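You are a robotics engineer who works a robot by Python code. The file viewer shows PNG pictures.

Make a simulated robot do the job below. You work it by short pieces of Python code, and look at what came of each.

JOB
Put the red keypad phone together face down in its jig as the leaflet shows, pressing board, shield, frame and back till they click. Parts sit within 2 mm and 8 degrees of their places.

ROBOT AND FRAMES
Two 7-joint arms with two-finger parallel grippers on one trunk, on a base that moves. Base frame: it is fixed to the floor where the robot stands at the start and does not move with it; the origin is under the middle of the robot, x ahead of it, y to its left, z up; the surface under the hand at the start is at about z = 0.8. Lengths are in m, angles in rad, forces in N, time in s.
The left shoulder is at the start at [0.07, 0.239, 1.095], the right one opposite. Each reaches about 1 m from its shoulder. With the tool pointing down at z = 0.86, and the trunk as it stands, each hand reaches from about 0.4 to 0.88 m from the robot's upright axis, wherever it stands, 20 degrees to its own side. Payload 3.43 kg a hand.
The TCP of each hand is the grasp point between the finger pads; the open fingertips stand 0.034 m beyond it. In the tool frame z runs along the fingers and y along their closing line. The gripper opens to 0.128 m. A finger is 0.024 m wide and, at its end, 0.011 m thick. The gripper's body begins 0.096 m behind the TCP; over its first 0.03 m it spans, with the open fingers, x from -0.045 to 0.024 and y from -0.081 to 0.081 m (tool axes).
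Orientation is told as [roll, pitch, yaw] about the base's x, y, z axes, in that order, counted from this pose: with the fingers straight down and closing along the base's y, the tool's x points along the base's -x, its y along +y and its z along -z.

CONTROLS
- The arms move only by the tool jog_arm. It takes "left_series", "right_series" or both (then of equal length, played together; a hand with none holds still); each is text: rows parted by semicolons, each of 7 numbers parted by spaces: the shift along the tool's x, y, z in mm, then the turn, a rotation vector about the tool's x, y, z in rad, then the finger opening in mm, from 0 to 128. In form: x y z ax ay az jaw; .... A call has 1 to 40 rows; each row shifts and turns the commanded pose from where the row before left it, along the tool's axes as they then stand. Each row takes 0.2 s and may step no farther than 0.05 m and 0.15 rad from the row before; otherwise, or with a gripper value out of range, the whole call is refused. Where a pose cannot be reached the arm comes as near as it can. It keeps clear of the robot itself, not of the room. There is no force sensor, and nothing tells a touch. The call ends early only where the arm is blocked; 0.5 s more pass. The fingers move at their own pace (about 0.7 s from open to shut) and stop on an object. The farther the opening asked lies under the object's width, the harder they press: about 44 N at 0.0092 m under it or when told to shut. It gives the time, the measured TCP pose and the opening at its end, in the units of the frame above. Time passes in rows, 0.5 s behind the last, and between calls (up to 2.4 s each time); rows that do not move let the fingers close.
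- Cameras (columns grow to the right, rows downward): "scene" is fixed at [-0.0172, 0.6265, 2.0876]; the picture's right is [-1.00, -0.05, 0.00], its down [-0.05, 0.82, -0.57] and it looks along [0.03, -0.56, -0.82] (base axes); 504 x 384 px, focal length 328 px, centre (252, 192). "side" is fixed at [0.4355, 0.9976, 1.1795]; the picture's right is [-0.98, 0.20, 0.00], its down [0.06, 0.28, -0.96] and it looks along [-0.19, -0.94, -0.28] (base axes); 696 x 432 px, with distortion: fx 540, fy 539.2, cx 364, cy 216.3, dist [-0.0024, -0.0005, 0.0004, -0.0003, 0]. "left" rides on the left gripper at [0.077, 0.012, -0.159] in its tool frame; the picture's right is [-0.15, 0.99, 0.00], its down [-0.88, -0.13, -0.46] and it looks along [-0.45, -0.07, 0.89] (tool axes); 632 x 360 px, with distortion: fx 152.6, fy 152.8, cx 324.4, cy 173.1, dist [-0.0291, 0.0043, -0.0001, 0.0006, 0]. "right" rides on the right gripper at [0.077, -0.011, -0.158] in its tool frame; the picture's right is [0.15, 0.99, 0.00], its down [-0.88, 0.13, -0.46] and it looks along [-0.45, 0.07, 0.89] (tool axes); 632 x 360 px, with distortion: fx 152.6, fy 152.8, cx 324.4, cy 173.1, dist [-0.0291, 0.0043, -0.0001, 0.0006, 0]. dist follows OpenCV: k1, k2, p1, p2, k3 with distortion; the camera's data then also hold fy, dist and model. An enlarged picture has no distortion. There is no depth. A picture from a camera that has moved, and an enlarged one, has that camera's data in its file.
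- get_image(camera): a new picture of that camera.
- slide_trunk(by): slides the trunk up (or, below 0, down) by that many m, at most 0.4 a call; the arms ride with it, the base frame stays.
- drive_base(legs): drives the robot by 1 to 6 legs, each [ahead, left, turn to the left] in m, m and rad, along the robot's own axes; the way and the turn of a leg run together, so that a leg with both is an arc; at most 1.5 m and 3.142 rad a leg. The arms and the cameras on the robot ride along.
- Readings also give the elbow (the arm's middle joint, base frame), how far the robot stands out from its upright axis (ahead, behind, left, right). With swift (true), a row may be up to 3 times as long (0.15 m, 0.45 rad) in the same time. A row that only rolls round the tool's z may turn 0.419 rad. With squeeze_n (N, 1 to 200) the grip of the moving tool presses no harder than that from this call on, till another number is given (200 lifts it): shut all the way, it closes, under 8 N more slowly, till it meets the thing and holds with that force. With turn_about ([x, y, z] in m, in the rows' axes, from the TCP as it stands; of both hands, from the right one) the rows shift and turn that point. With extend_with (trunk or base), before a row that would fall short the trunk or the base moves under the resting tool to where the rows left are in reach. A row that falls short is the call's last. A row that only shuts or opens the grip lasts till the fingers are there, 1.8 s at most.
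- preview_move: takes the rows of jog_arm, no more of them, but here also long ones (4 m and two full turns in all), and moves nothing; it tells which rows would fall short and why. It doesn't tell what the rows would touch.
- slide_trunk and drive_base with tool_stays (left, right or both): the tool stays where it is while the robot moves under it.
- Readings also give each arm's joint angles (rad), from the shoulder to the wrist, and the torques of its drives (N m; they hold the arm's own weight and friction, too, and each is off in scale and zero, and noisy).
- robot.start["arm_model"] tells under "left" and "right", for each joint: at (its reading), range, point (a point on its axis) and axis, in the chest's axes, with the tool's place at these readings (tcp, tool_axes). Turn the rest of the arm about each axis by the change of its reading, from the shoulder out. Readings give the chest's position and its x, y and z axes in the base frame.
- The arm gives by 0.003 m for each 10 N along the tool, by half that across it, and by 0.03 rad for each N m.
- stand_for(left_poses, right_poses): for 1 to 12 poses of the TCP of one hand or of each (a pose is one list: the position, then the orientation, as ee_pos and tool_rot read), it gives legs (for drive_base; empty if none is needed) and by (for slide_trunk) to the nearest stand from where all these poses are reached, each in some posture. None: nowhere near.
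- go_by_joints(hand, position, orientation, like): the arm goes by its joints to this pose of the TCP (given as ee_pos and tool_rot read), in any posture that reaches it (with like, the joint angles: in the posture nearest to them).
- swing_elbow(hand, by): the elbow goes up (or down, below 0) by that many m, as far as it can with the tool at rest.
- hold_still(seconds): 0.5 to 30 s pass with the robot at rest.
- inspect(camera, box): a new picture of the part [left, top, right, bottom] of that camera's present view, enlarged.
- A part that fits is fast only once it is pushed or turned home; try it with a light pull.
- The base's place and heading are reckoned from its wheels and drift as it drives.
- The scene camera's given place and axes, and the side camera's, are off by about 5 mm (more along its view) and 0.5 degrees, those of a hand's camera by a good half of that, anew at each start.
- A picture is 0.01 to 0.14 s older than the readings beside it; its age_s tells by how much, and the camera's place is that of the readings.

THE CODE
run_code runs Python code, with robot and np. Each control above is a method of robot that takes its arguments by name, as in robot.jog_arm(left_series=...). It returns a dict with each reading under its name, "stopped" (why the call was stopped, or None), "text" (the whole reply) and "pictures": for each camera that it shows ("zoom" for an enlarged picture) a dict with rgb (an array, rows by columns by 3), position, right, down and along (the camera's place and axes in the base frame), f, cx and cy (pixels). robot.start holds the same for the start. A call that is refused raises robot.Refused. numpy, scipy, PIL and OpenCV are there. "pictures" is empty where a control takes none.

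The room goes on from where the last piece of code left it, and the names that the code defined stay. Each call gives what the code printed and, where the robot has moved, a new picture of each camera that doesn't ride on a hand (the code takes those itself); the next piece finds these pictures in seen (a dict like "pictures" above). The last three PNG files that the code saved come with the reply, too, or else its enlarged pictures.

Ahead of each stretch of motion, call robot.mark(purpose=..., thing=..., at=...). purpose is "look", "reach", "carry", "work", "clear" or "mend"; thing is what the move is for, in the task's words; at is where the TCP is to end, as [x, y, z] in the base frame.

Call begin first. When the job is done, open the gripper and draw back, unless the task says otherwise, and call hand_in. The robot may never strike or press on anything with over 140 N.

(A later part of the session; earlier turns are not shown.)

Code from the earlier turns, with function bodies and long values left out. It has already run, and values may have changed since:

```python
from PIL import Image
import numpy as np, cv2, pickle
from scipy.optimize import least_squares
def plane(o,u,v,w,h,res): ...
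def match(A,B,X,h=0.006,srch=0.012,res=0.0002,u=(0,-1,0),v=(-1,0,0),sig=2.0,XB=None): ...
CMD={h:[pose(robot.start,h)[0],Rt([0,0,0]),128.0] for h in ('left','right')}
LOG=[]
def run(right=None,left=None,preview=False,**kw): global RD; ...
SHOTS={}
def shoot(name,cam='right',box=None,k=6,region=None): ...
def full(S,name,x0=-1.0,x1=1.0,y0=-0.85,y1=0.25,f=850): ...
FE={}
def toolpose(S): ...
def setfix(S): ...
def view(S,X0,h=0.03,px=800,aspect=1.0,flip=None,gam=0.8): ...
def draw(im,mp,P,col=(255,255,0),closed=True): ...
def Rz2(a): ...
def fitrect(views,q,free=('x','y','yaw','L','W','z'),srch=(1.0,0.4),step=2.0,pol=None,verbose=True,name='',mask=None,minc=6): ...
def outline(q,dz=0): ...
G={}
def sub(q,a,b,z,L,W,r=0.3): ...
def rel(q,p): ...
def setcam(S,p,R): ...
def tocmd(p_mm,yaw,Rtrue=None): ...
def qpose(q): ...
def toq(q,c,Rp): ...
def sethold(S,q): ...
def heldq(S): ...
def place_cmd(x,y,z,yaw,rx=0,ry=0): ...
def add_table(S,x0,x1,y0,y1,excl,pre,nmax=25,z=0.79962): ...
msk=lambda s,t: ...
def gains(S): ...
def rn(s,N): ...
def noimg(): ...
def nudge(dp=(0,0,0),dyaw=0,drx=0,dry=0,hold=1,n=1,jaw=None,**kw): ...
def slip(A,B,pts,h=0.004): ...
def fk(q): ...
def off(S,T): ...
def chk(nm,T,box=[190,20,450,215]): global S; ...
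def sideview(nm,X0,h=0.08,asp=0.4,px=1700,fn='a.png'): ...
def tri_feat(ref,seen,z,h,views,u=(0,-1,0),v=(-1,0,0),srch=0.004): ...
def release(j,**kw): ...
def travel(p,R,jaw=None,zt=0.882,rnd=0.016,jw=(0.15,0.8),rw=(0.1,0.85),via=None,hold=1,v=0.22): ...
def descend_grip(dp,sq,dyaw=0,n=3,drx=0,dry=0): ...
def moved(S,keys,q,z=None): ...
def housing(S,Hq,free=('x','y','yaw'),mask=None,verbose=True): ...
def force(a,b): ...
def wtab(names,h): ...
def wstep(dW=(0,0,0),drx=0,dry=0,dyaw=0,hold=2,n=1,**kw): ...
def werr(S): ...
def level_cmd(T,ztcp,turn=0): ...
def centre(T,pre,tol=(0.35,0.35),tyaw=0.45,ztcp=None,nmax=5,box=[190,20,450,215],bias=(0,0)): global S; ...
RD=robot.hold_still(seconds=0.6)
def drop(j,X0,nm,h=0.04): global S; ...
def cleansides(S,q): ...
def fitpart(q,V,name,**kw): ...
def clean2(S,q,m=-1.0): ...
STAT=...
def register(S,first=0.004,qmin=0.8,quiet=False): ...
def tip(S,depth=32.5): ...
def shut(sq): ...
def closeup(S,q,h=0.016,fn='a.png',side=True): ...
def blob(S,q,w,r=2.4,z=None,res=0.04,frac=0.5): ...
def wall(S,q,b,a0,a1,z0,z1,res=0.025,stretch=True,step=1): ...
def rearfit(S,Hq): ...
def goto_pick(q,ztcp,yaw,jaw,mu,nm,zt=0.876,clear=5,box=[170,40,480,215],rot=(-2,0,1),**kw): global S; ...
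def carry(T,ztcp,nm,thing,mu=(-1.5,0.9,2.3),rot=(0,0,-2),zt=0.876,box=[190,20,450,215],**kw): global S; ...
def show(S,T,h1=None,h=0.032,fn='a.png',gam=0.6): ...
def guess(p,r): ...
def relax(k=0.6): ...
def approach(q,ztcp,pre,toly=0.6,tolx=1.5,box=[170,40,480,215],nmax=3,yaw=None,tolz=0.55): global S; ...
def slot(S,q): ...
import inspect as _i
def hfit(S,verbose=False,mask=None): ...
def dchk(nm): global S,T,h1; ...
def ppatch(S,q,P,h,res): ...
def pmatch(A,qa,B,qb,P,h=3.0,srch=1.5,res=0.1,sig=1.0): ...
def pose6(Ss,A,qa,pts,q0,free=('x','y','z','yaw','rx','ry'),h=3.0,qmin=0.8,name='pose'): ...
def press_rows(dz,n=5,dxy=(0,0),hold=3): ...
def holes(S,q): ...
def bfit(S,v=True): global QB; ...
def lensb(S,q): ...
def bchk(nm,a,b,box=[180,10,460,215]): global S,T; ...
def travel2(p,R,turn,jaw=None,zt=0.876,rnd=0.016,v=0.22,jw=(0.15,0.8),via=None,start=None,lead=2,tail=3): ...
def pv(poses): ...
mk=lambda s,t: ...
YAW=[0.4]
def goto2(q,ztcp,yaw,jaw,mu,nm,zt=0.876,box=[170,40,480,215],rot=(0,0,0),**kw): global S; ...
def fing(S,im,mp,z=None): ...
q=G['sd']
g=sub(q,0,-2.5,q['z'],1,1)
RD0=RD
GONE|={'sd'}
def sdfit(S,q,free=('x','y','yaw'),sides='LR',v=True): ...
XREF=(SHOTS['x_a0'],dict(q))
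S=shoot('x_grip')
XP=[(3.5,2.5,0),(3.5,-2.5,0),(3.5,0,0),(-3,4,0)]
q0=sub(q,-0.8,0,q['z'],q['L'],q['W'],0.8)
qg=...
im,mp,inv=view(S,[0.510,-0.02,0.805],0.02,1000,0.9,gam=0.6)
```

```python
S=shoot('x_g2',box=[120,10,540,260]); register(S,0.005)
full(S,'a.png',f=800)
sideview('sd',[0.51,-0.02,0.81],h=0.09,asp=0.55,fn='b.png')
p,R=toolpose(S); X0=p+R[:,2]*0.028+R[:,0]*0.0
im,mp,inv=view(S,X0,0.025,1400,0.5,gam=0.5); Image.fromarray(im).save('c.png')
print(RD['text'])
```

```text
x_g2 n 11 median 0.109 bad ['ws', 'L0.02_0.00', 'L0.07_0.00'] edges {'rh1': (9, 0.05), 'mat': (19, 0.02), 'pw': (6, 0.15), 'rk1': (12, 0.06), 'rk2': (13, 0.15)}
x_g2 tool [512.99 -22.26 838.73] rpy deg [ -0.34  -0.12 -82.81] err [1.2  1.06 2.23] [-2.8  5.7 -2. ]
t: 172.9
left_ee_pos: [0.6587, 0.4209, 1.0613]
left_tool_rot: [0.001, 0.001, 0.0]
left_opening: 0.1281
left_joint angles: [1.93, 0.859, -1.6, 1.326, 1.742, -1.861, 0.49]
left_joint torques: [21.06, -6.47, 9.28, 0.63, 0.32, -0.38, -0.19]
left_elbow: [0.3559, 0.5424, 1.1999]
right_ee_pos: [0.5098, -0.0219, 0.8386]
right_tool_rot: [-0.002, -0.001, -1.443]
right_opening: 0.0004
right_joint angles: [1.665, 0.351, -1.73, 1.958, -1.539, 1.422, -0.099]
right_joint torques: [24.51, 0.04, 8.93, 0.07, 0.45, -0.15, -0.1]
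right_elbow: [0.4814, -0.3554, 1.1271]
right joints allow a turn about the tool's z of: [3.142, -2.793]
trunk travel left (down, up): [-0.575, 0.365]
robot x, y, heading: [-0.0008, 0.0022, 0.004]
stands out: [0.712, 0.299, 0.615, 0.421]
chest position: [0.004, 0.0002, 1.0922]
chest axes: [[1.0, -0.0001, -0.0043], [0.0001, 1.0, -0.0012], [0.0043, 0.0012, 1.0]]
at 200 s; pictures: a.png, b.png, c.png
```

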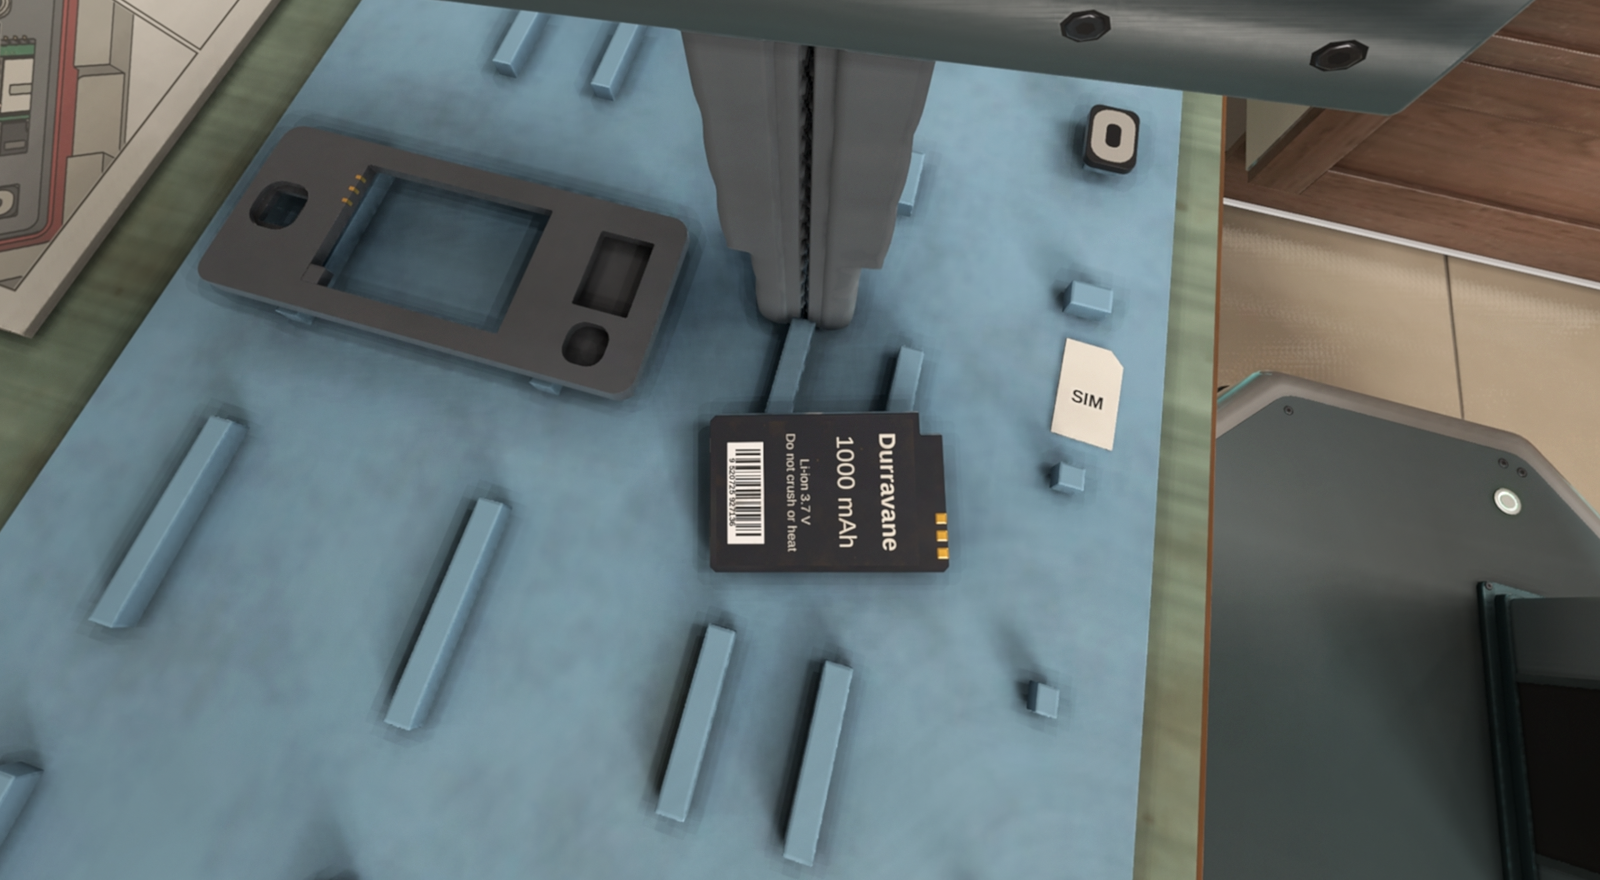

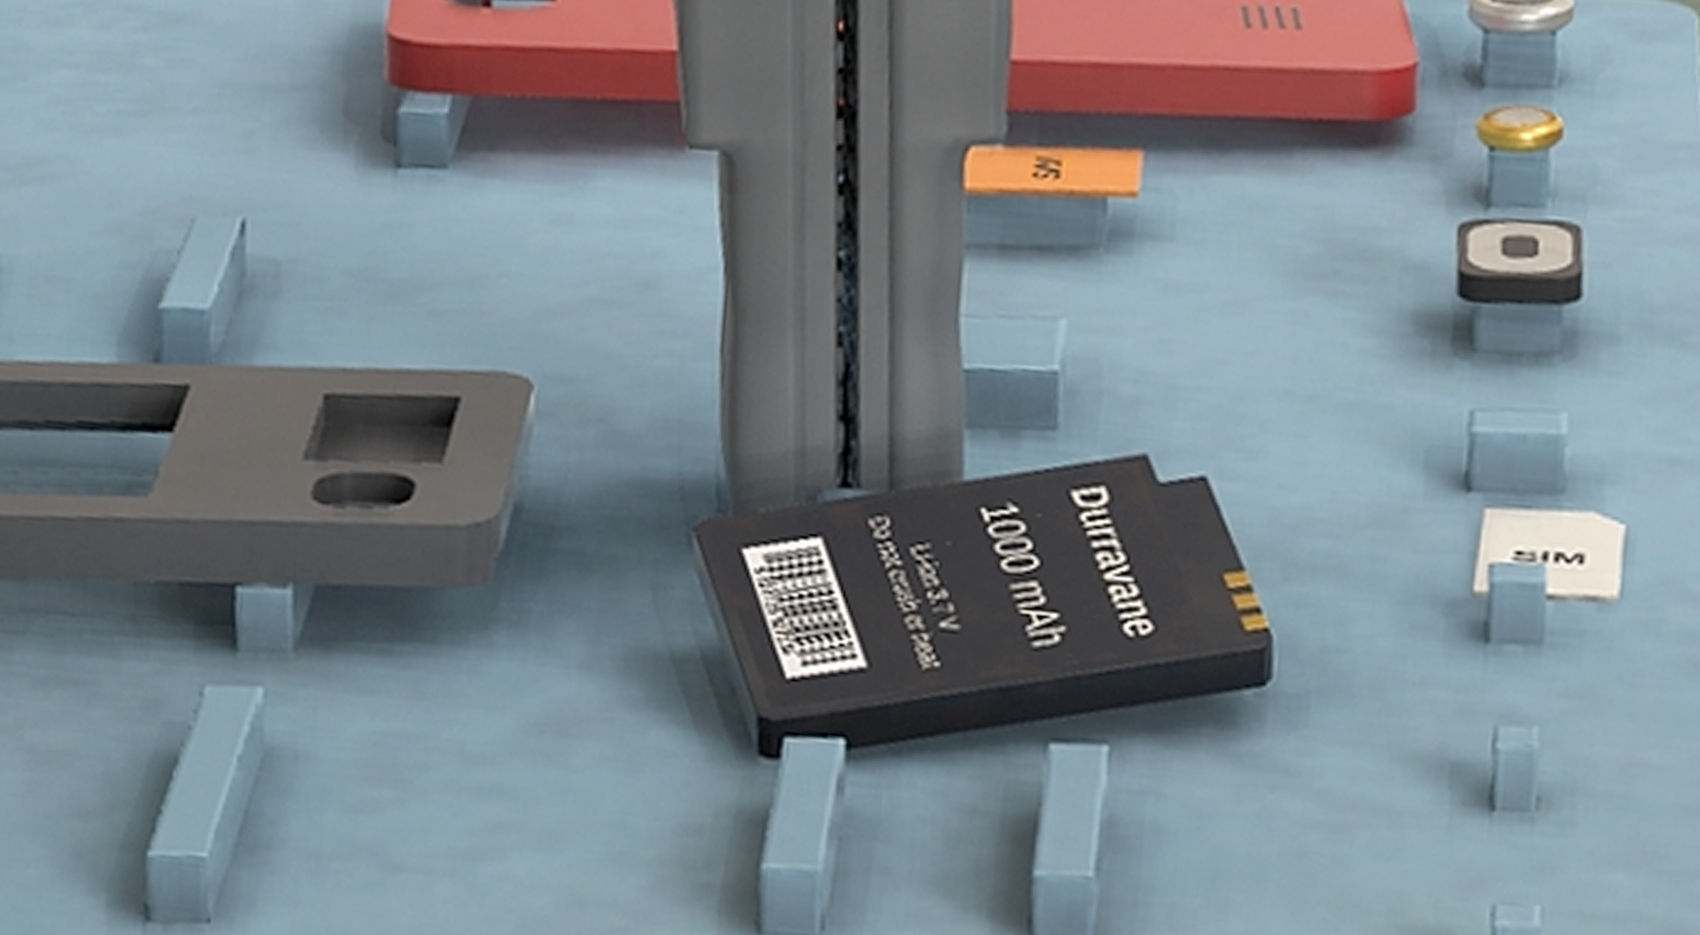

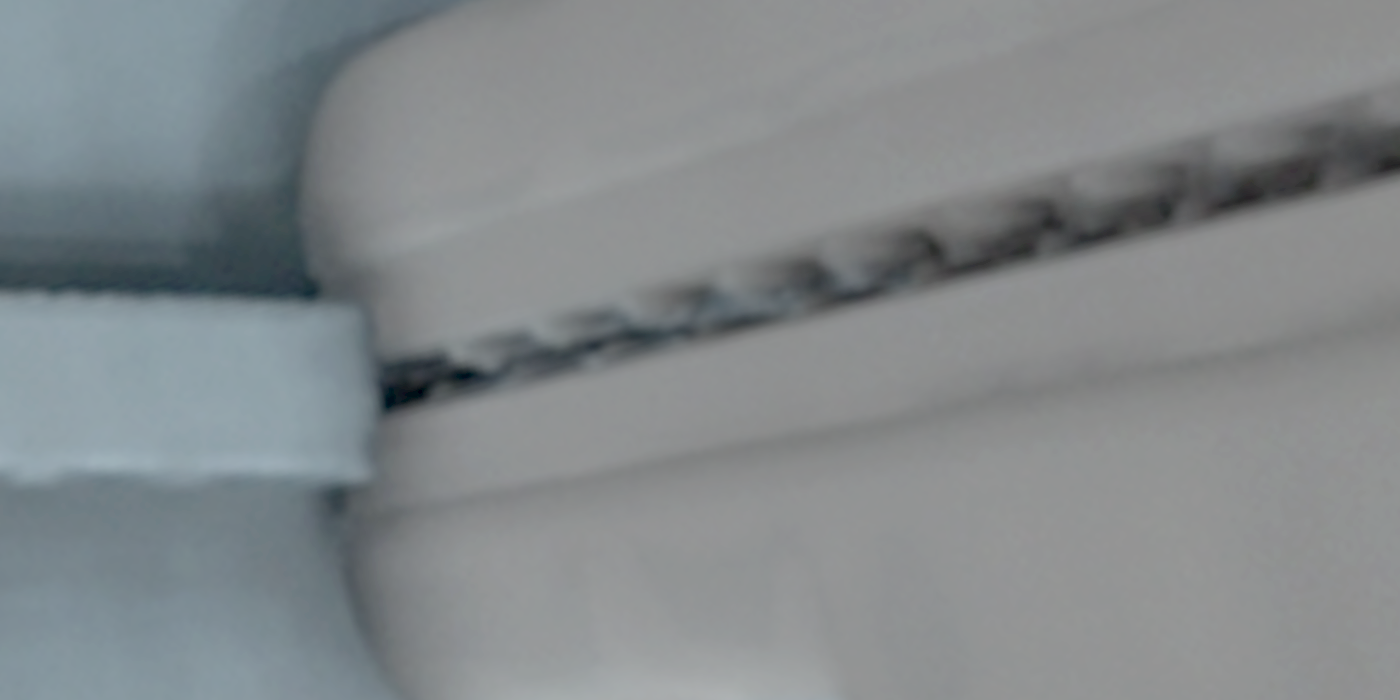

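```python
r=robot.get_image(camera='right'); print({k:r.get(k) for k in ('t','right_opening','right_ee_pos')})
Sd,im,mp,_=sideview('sd2',[0.510,-0.015,0.826],h=0.02,asp=1.2,px=700,fn='b.png')
im=(255*(im/255.)**0.6).astype(np.uint8)
ims=[]
for Sx in (SHOTS['s_p1'],S):
    p,R=toolpose(Sx); c=p+R[:,0]*0.012+R[:,2]*0.012
    a=Sx.render(plane(c-R[:,1]*0.008-R[:,2]*0.026,R[:,1],R[:,2],0.016,0.0504,0.00006)); ims.append((255*(a/255.)**0.55).astype(np.uint8)[:840])
Image.fromarray(np.hstack([im[:840]]+ims)).save('b.png')
```

```text
{'t': None, 'right_opening': None, 'right_ee_pos': None}
at 204 s; pictures: b.png
```

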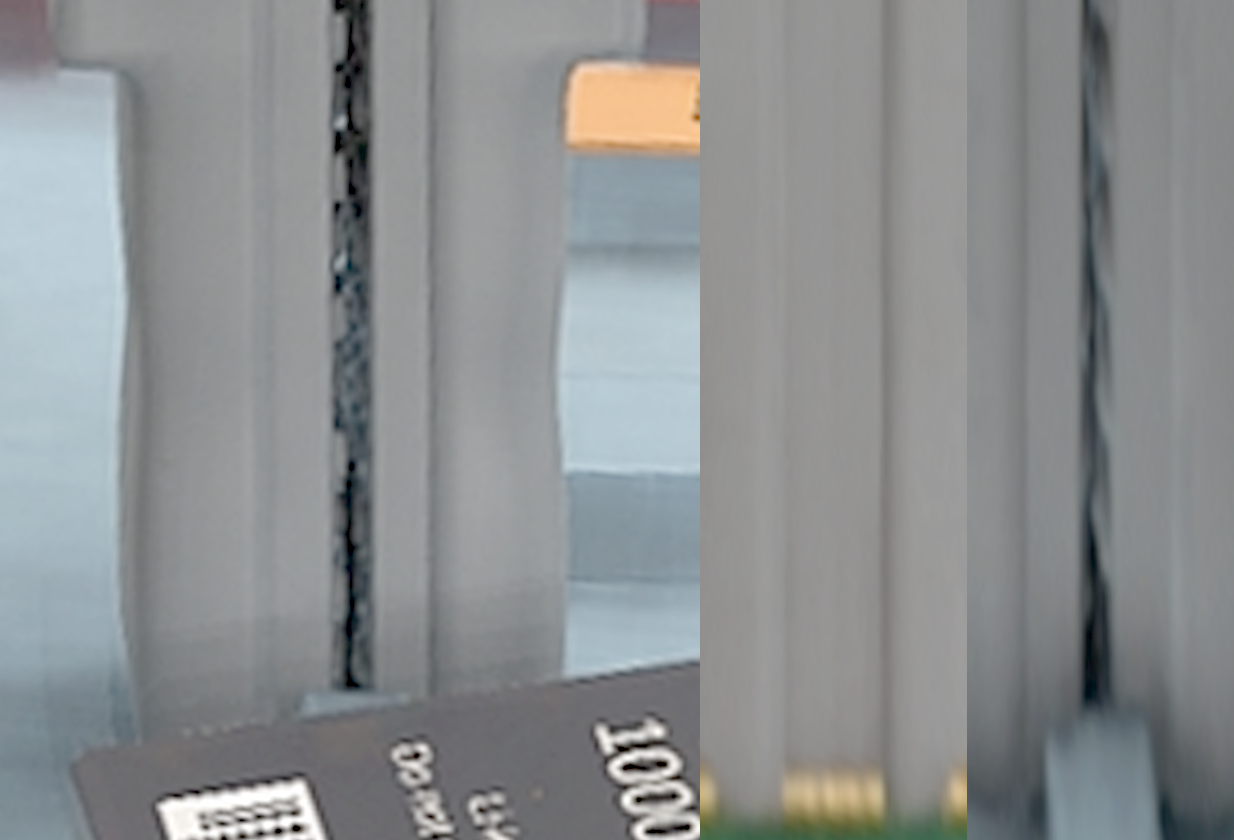

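```python
Sd=shoot('side4','side',region=[[0.41,0.19,0.80],[0.69,0.19,0.80],[0.41,-0.22,0.83],[0.69,-0.22,0.83]]); setfix(Sd)
def matshift(Sd,ref='side1'):
    A=[];B=[]
    pts=[('spk',(441.6,-84,814.8)),('vib',(442.1,-132,813.9)),('rng',(442.4,-177.8,814.8)),('pw',(441.2,-36,811.3)),('fr1',(562,13,818.2)),('fr2',(562,-7,818.2)),('fr3',(652,0,818.2)),('rd1',(588.7,-64,811.2)),('c1',(421,185,804.3)),('c2',(675,185,804.3)),('bk',(565,-170,815)),('gr',(473,-175,813)),('os',(490,-115,812.4)),('ws',(433,-15,805.2)),('bat',(508,38,813))]
    for k,X in pts:
        X=np.array(X)/1000; d=X-Sd.t; d/=np.linalg.norm(d); u=np.cross(d,[0,0,1]); u/=np.linalg.norm(u); v=np.cross(d,u)
        Y,qq=match(SHOTS[ref],Sd,X,0.006,0.005,0.00015,u,v)
        if Y is not None and qq>0.8:
            Y=Sd.onz(Sd.n(Y),X[2]); A.append(X[:2]*1000); B.append(Y[:2]*1000); print(k,np.round((Y-X)[:2]*1000,2),round(qq,2),end=' | ')
    A,B=np.array(A),np.array(B); c=np.array([549.,-11.])
    f=lambda v:(((A-c)@Rz2(v[2])[:2,:2].T+c+v[:2]-B)*[1,0.3]).ravel()
    s=least_squares(f,np.zeros(3),loss='soft_l1',f_scale=0.1); print('\nshift',s.x[:2],'deg',np.degrees(s.x[2])); return s.x
MS=matshift(Sd)
```

```text
spk [-1.71  0.47] 1.0 | vib [-1.59  0.35] 0.98 | rng [-1.54  0.46] 0.98 | pw [-1.72  0.33] 0.93 | fr1 [-2.1   0.62] 0.98 | fr2 [-2.04  0.64] 0.94 | fr3 [-2.05  0.86] 0.98 | rd1 [-1.71  0.18] 0.95 | c1 [-1.92  0.21] 0.98 | c2 [-2.1   0.44] 0.98 | bk [-1.74  0.6 ] 0.99 | gr [-1.76  0.56] 0.98 | os [-1.73  0.4 ] 0.99 | bat [-1.81  0.82] 0.94 | 
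shift [-1.8371  0.5332] deg 0.06295678242591723
at 209 s; pictures: 1779_zoom.png, 1780_zoom.png, 1781_zoom.png
```

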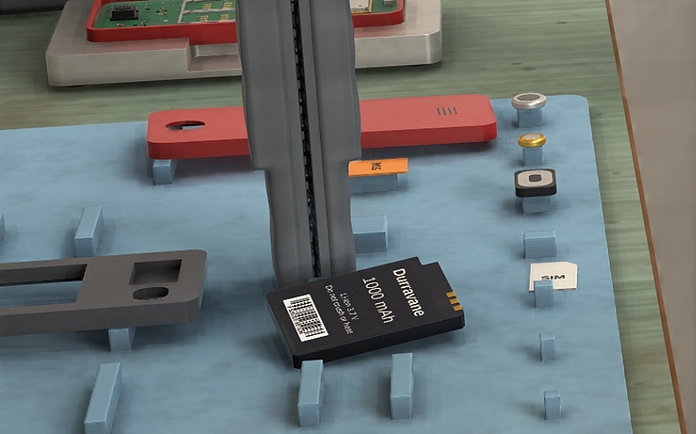

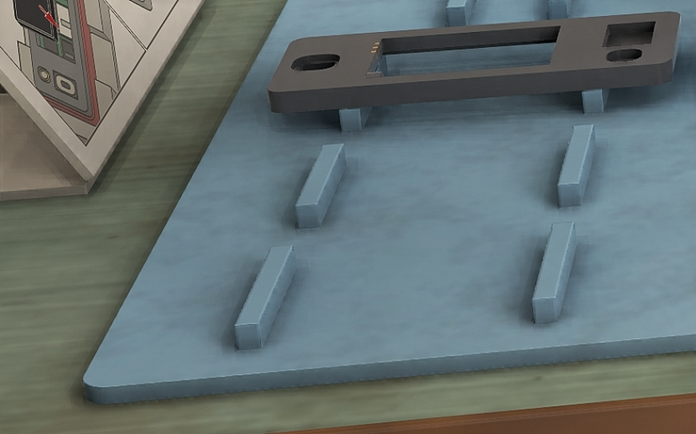

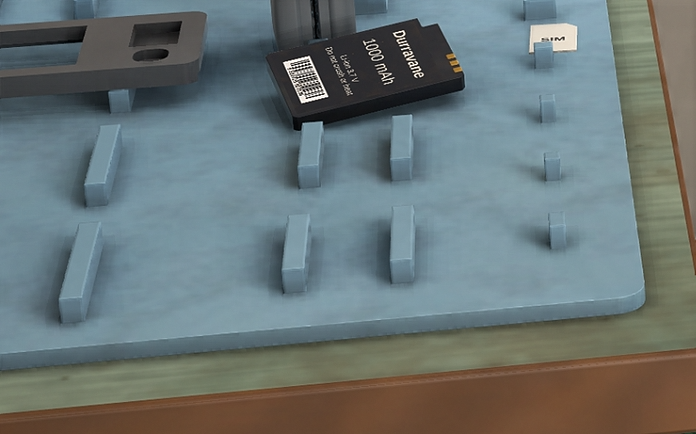

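```python
MATK=['os','ws','fc','spk','rng','vib','bat0','bat1','bat3','bat4','bat5','bat6']
def applyshift(v,parts=('frame','ws','sd')):
    c=np.array([549.,-11.]); R2=Rz2(v[2])[:2,:2]; m=lambda p:R2@(np.asarray(p)-c)+c+v[:2]
    for k in MATK:
        e=FE[k]; e.setdefault('X0',e['X'].copy()); e['X']=np.r_[m(e['X'][:2]*1000)/1000,e['X'][2]]
    for q in [st['q'] for k,st in STAT.items() if k!='jig']+[G[k] for k in parts]:
        q['x'],q['y']=map(float,m([q['x'],q['y']])); q['yaw']+=np.degrees(v[2])
STAT['mat']['q']=dict(STAT['mat']['q']); G['sd']=dict(G['sd'])
applyshift(MS)
src=_i.getsource(register).replace("match(SHOTS[e['ref']],S,e['X'],e['h']","match(SHOTS[e['ref']],S,e.get('X0',e['X']),e['h']").replace("e['u'],e['v'],sig=2)","e['u'],e['v'],sig=2,XB=e['X'])")
exec(src); REGSRC=src
robot.mark(purpose='mend',thing='SD card',at=[0.545,-0.092,0.840])
guess((-0.9,1.5,1.8),(-3,4,0)); p,R=tocmd([545,-92,840.4],-89.5)
p0=CMD['right'][0]
w=travel2(p+[0,0,0.002],R,-89.5-YAW[0],zt=0.856,rnd=0.008,v=0.12); w+=[(p,R,0)]*4
run(right=w); YAW[0]=-89.5
S=shoot('x_m0',box=[120,10,540,260]); register(S,0.004)
full(S,'a.png',f=700)
sideview('sd',[0.545,-0.092,0.815],h=0.03,asp=0.6,px=1200,fn='b.png');
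```

```text
t=211.7 n=10 cmd [545.9 -93.5 838.6] read-cmd [-1.6  0.8  2.5] rot [ 1.   4.  -2.9] open 0.4 stopped None
x_m0 n 15 median 0.131 bad ['os', 'ws', 'fc', 't10', 'spk', 'vib', 'L0.02_0.00'] edges {'mat': (40, 0.04), 'pw': (4, 0.16), 'rd1': (9, 0.09), 'rd2': (10, 0.03), 'rb': (10, 0.04)}
x_m0 tool [544.41 -92.77 839.59] rpy deg [  0.15   0.04 -89.59] err [-1.49  0.73  0.99] [-2.3  1.4 -1.6]
at 212 s; pictures: scene, side, a.png, b.png
```

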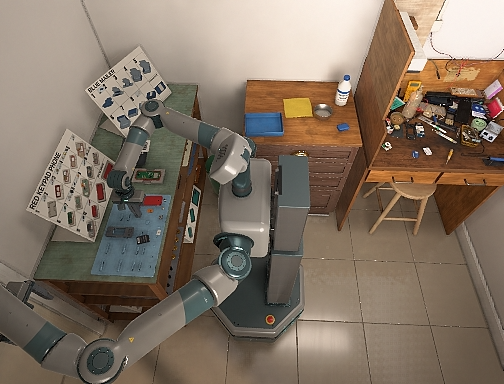

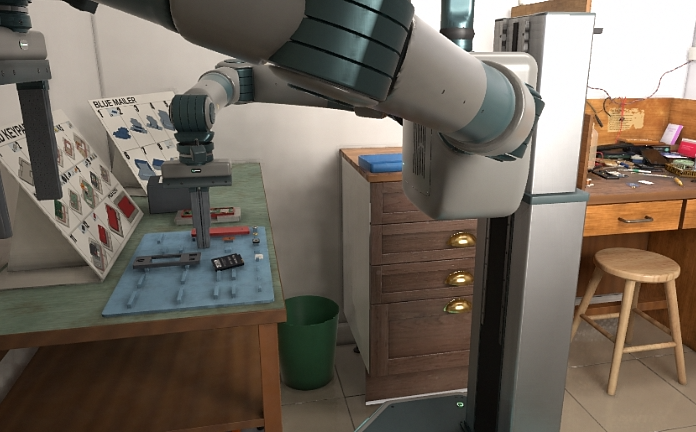

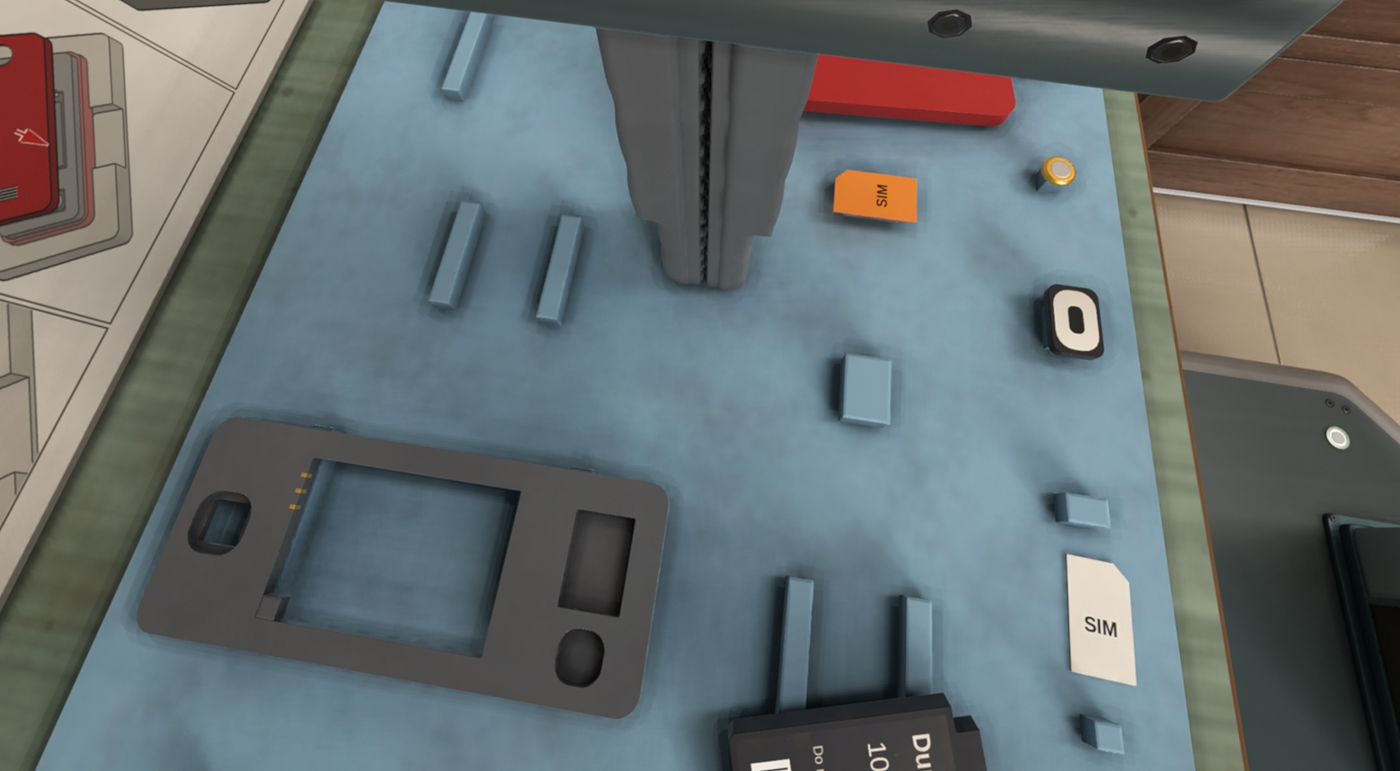

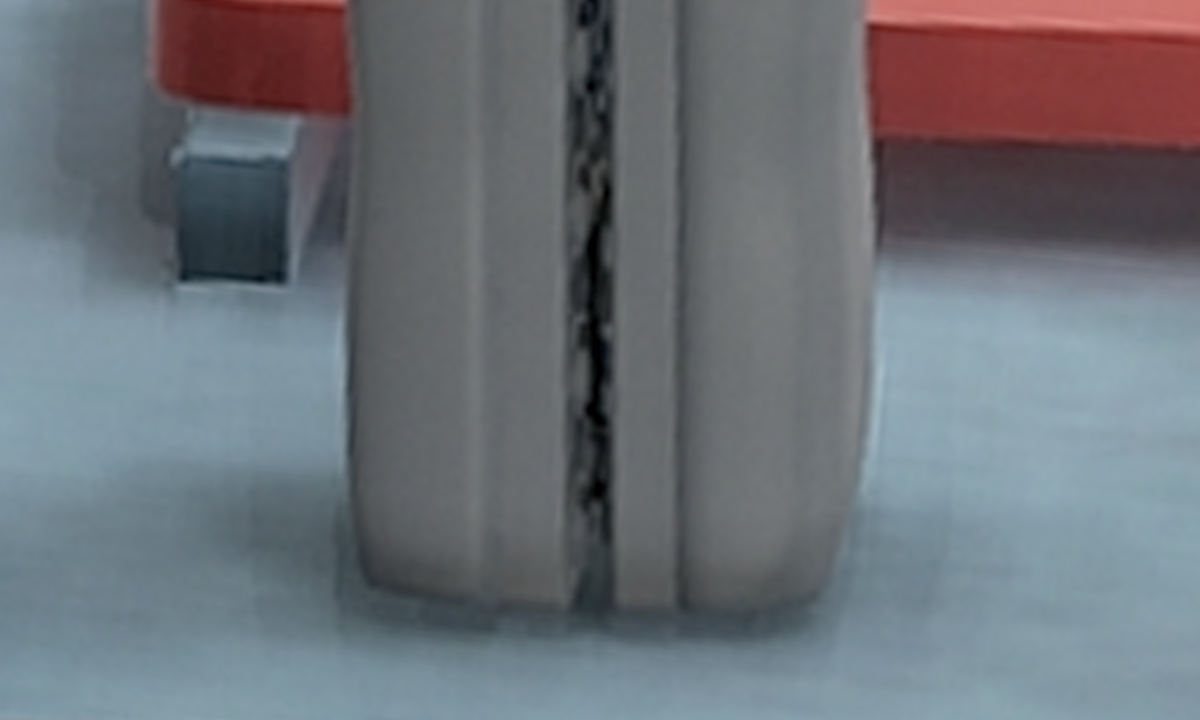

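```python
release(9)
S=shoot('x_m1',box=[200,60,440,215]); setcam(S,*toolpose(SHOTS['x_m0']))
c,_=tip(S,31); im,mp,inv=view(S,c/1000,0.016,900,0.8,gam=0.5); Image.fromarray(im).save('a.png')
sideview('sd',[0.545,-0.092,0.813],h=0.022,asp=0.6,px=1100,fn='b.png');
```

```text
t=212.3 n=1 cmd [545.9 -93.5 838.6] read-cmd [-1.6  0.6  2.7] rot [-1.   4.  -2.9] open 9.1 stopped None
at 219 s; pictures: scene, side, a.png, b.png
```

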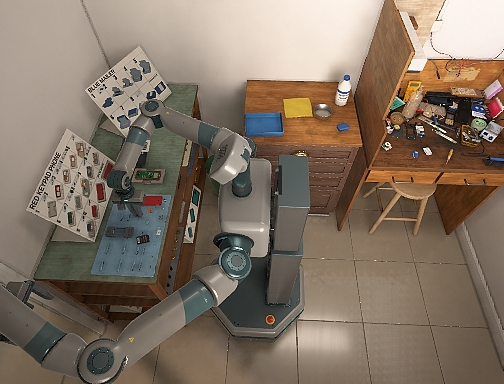

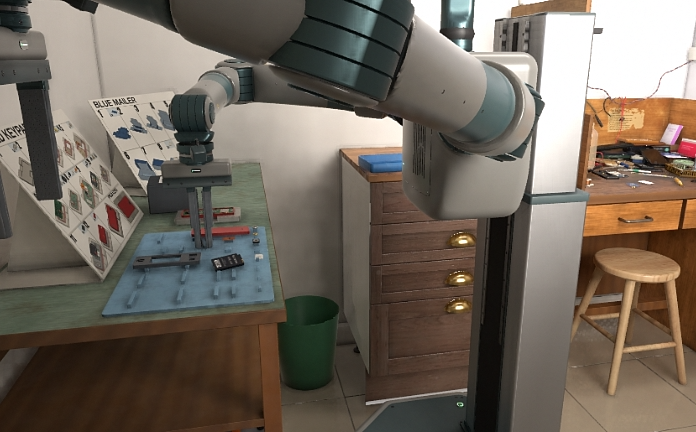

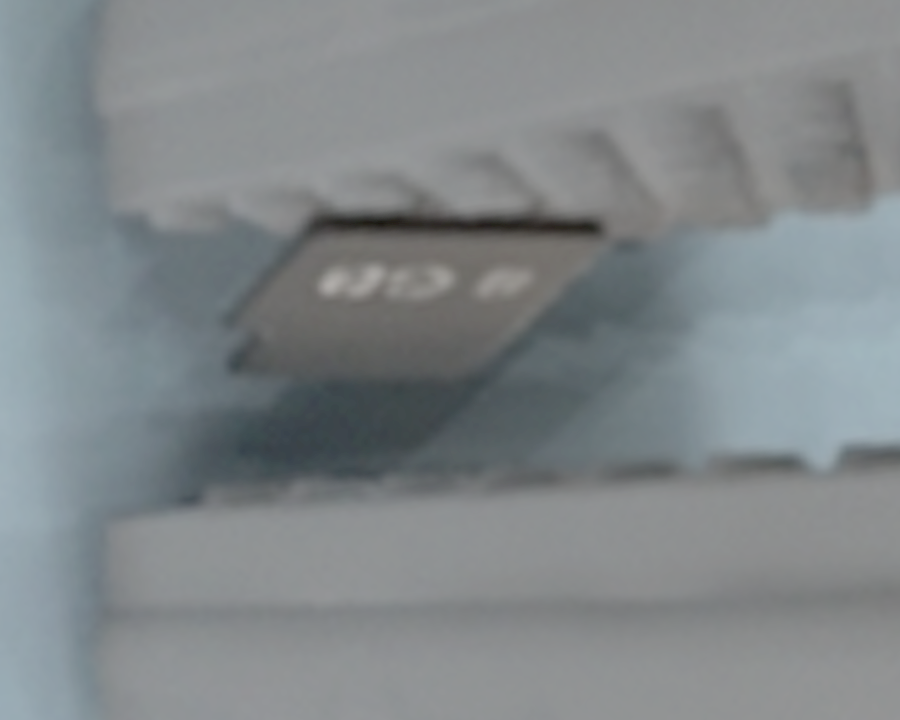

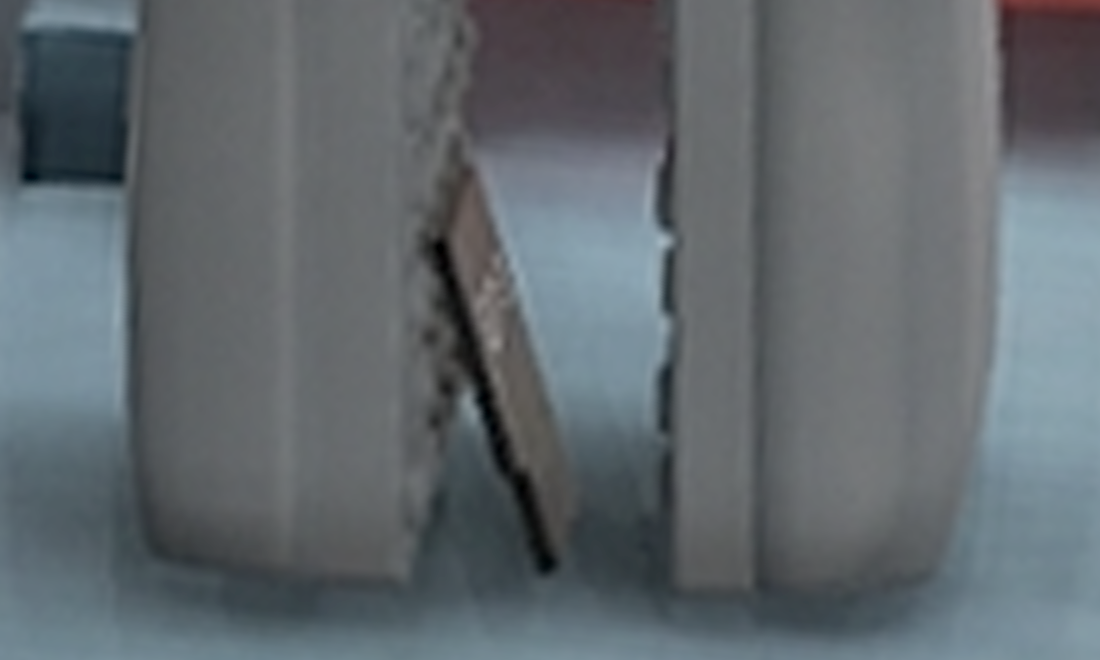

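```python
print([(round(float(j),1),round(r['right_opening']*1000,1)) for c,R,j,r in LOG if j>0])
p,R,j=CMD['right']
w=[(p+[0.002,0,0],R,13),(p+[0.005,0,0],R,18),(p+[0.0073,0,0],R,22)]; w+=[w[-1]]*3
run(right=w,squeeze_n=200)
S=shoot('x_m2',box=[120,10,540,260]); register(S,0.003)
c,_=tip(S,34); im,mp,inv=view(S,c/1000,0.022,900,0.8,gam=0.6); Image.fromarray(im).save('a.png')
sideview('sd',[0.551,-0.092,0.810],h=0.026,asp=0.5,px=1100,fn='b.png');
```

```text
[(105.0, 105.2), (85.0, 84.9), (68.0, 67.8), (62.0, 62.2), (47.0, 47.3), (48.0, 48.4), (45.0, 46.1), (46.0, 46.1), (16.0, 16.2), (16.0, 16.2), (16.0, 16.2), (16.0, 15.7), (16.0, 15.7), (16.0, 15.7), (13.0, 13.1), (14.0, 13.9), (21.0, 20.6), (21.0, 20.6), (21.0, 19.6), (46.0, 45.6), (46.0, 45.6), (46.0, 45.6), (46.0, 45.4), (55.0, 54.9), (55.0, 54.9), (55.0, 54.9), (54.0, 54.0), (35.0, 35.0), (35.0, 35.0), (34.0, 33.6), (15.0, 15.1), (15.0, 15.1), (15.0, 15.5), (8.3, 7.8), (15.0, 15.1), (21.0, 21.1), (21.0, 21.0), (9.0, 9.1)]
t=223.5 n=6 cmd [553.2 -93.5 838.6] read-cmd [-0.9  1.   2.3] rot [-2.   2.  -2.9] open 22.2 stopped None
x_m2 n 15 median 0.131 bad ['os', 'ws', 'fc', 't10', 'spk', 'vib', 'L0.02_0.00'] edges {'pw': (4, 0.2), 'rd2': (4, 0.03), 'mat': (36, 0.02)}
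x_m2 tool [551.86 -91.7  840.25] rpy deg [  0.34  -0.09 -89.59] err [-1.34  1.8   1.65] [-4.5 -1.9 -1.5]
at 224 s; pictures: scene, side, a.png, b.png
```

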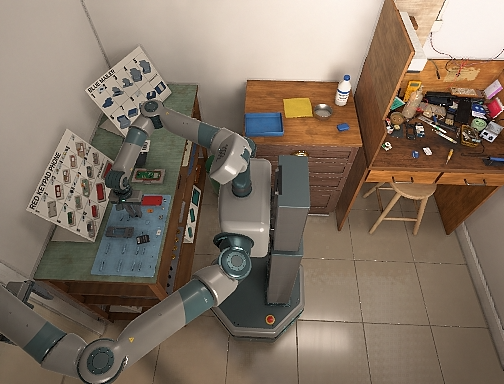

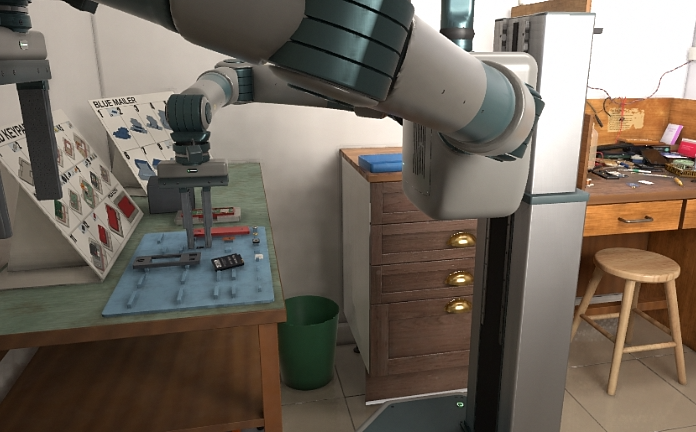

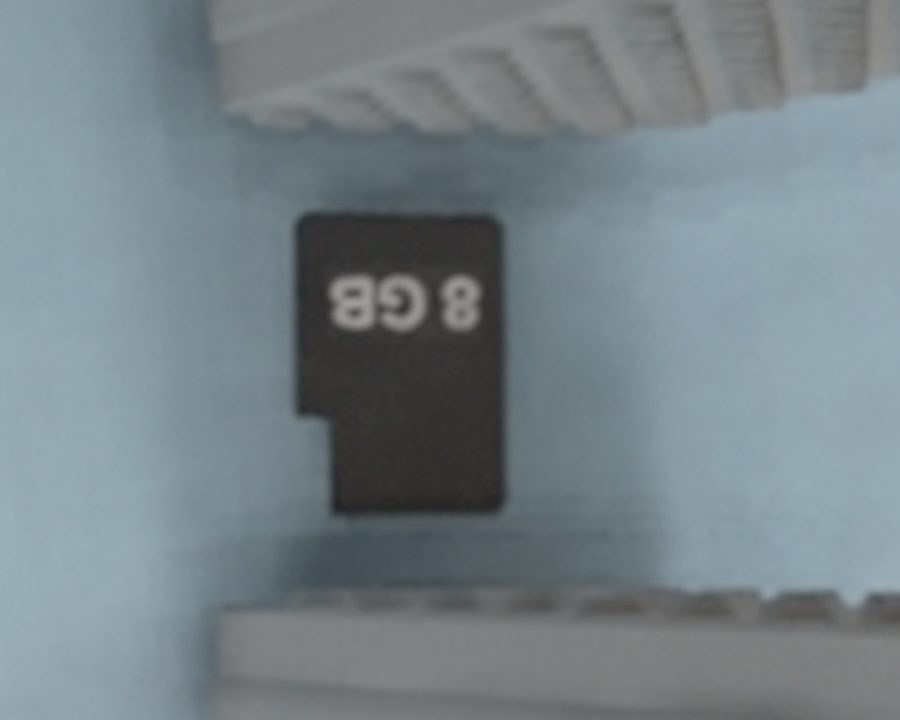

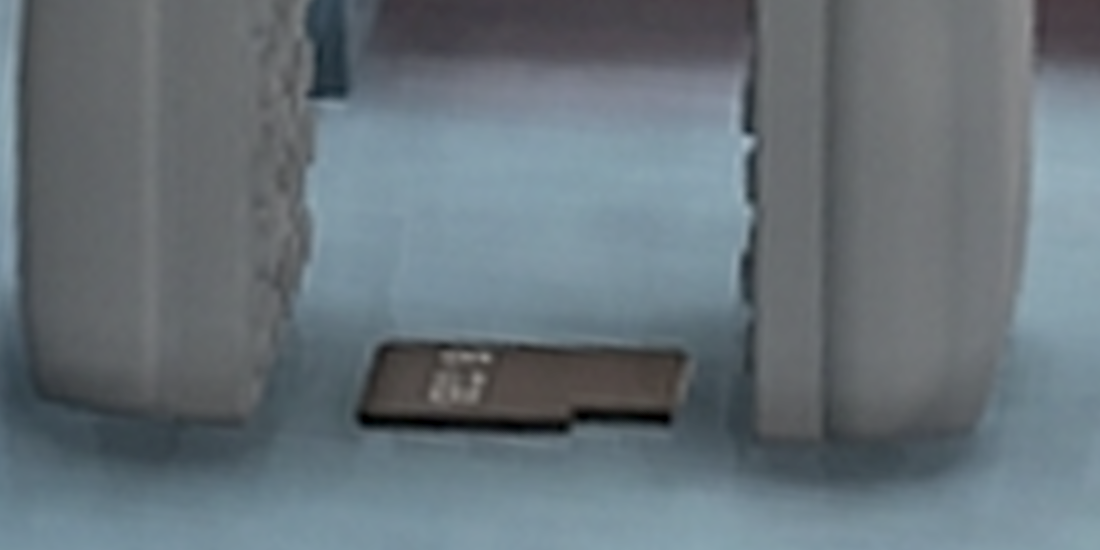

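```python
q=dict(G['sd'],x=551.6,y=-87.5,yaw=0.3,z=805.15)
q=fitrect([(S,'FBR')],q,free=('x','y','yaw'),step=0.8,srch=(2.0,0.4),mask=lambda s,t: not (s=='B' and t<-2.5),pol=(1,1,1),name='sd'); print(tip(S))
XREF=(S,dict(q)); G['sd']=q
robot.mark(purpose='reach',thing='SD card',at=[0.5518,-0.0917,0.8392])
RD0=RD
nudge((0,0,-1.6),hold=3); print(force(RD0,RD))
release(14.6)
S=shoot('x_g3',box=[120,10,540,260]); register(S,0.003)
c,_=tip(S,34); im,mp,inv=view(S,c/1000,0.018,900,0.8,gam=0.6); draw(im,mp,outline(q)); Image.fromarray(im).save('a.png')
sideview('sd',[0.551,-0.092,0.810],h=0.026,asp=0.5,px=1100,fn='b.png');
```

```text
sd x=551.82 y=-86.60 yaw=0.81 L=14.83 W=10.74 r=0.80 z=805.15  | x_m2 F9:-0.01 B7:-0.02 R4:+0.00
(array([552.0538, -91.7459, 807.7537]), np.float64(840.2531209421867))
t=224.4 n=4 cmd [553.2 -93.5 837. ] read-cmd [-1.3  0.9  2.4] rot [-2.   2.  -2.9] open 22.2 stopped None
[0.1 0.3 2. ]
t=225.3 n=1 cmd [553.2 -93.5 837. ] read-cmd [-1.5  1.1  2.3] rot [-3.   4.  -1.9] open 14.4 stopped None
x_g3 n 15 median 0.135 bad ['os', 'ws', 'fc', 't10', 'spk', 'vib', 'L0.02_0.00'] edges {'pw': (4, 0.17), 'rd1': (2, 0.04), 'rd2': (2, 0.03), 'mat': (36, 0.02)}
x_g3 tool [551.65 -91.89 839.17] rpy deg [  0.15  -0.2  -89.56] err [-1.55  1.61  2.17] [-6.4  1.4 -1.1]
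at 242 s; pictures: scene, side, a.png, b.png
```

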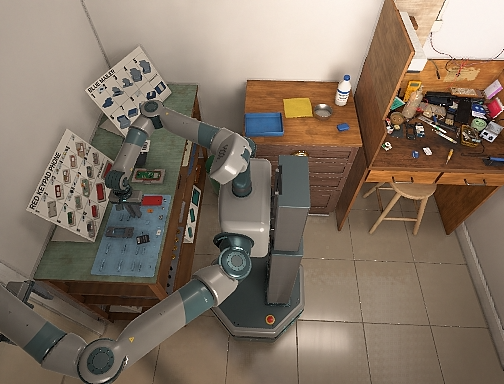

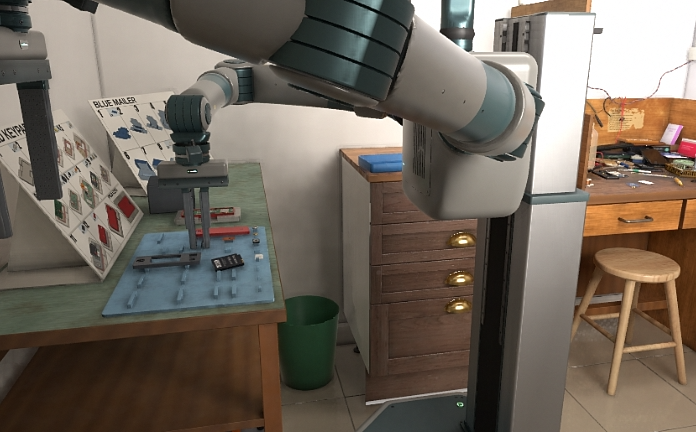

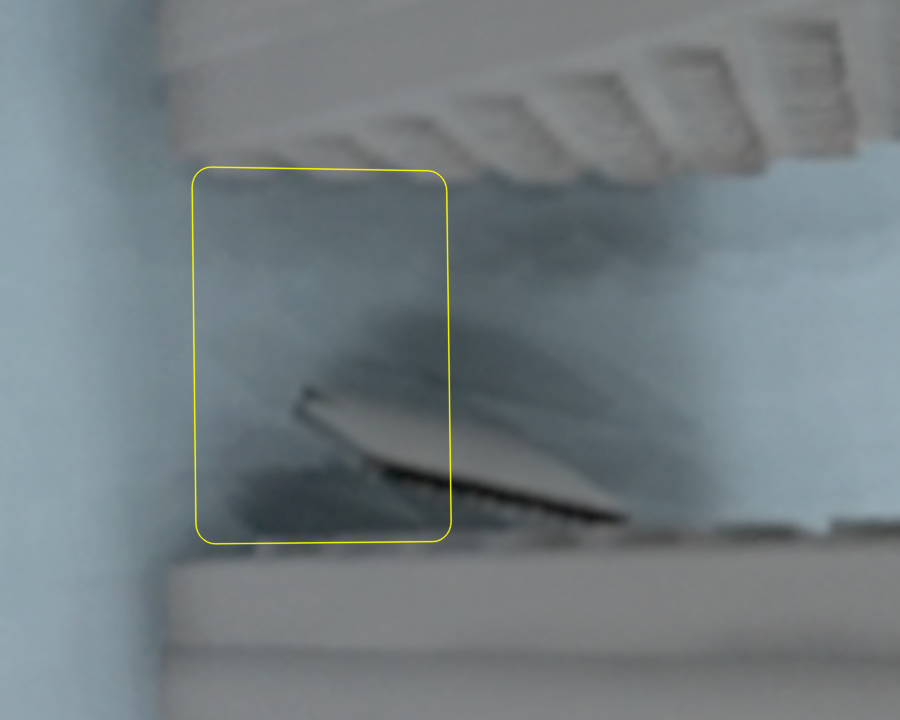

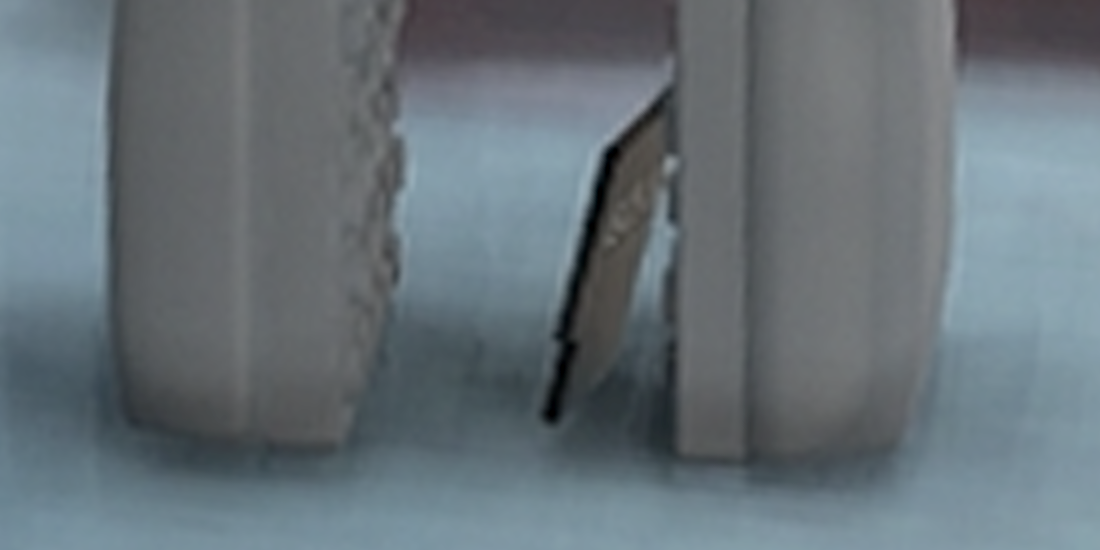

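```python
robot.mark(purpose='mend',thing='SD card',at=[0.5518,-0.0917,0.846])
p,R,j=CMD['right']
w=[(p,R,3.5)]+[(p+[0,0,z/1000],R,3.5) for z in (2.5,6,7.8,7.8,7.8,7.8,7.8)]
run(right=w,squeeze_n=2)
S=shoot('x_u1',box=[120,10,540,260]); register(S,0.003)
c,_=tip(S,36); im,mp,inv=view(S,c/1000,0.016,1000,0.6,gam=0.5); Image.fromarray(im).save('a.png')
sideview('sd',[0.551,-0.092,0.812],h=0.02,asp=0.6,px=1100,fn='b.png');
```

```text
t=244.6 n=8 cmd [553.2 -93.5 844.8] read-cmd [-0.1  2.   2.2] rot [0.  2.  0.1] open 4.0 stopped None
x_u1 n 15 median 0.127 bad ['os', 'ws', 'fc', 't10', 'spk', 'vib'] edges {'jig': (1, 0.91), 'rd2': (2, 0.05), 'pw': (4, 0.16), 'mat': (35, 0.01)}
x_u1 tool [552.3  -91.77 846.85] rpy deg [  0.29  -0.   -89.52] err [-0.9   1.73  2.05] [-3.  -1.1 -0.3]
at 245 s; pictures: scene, side, a.png, b.png
```

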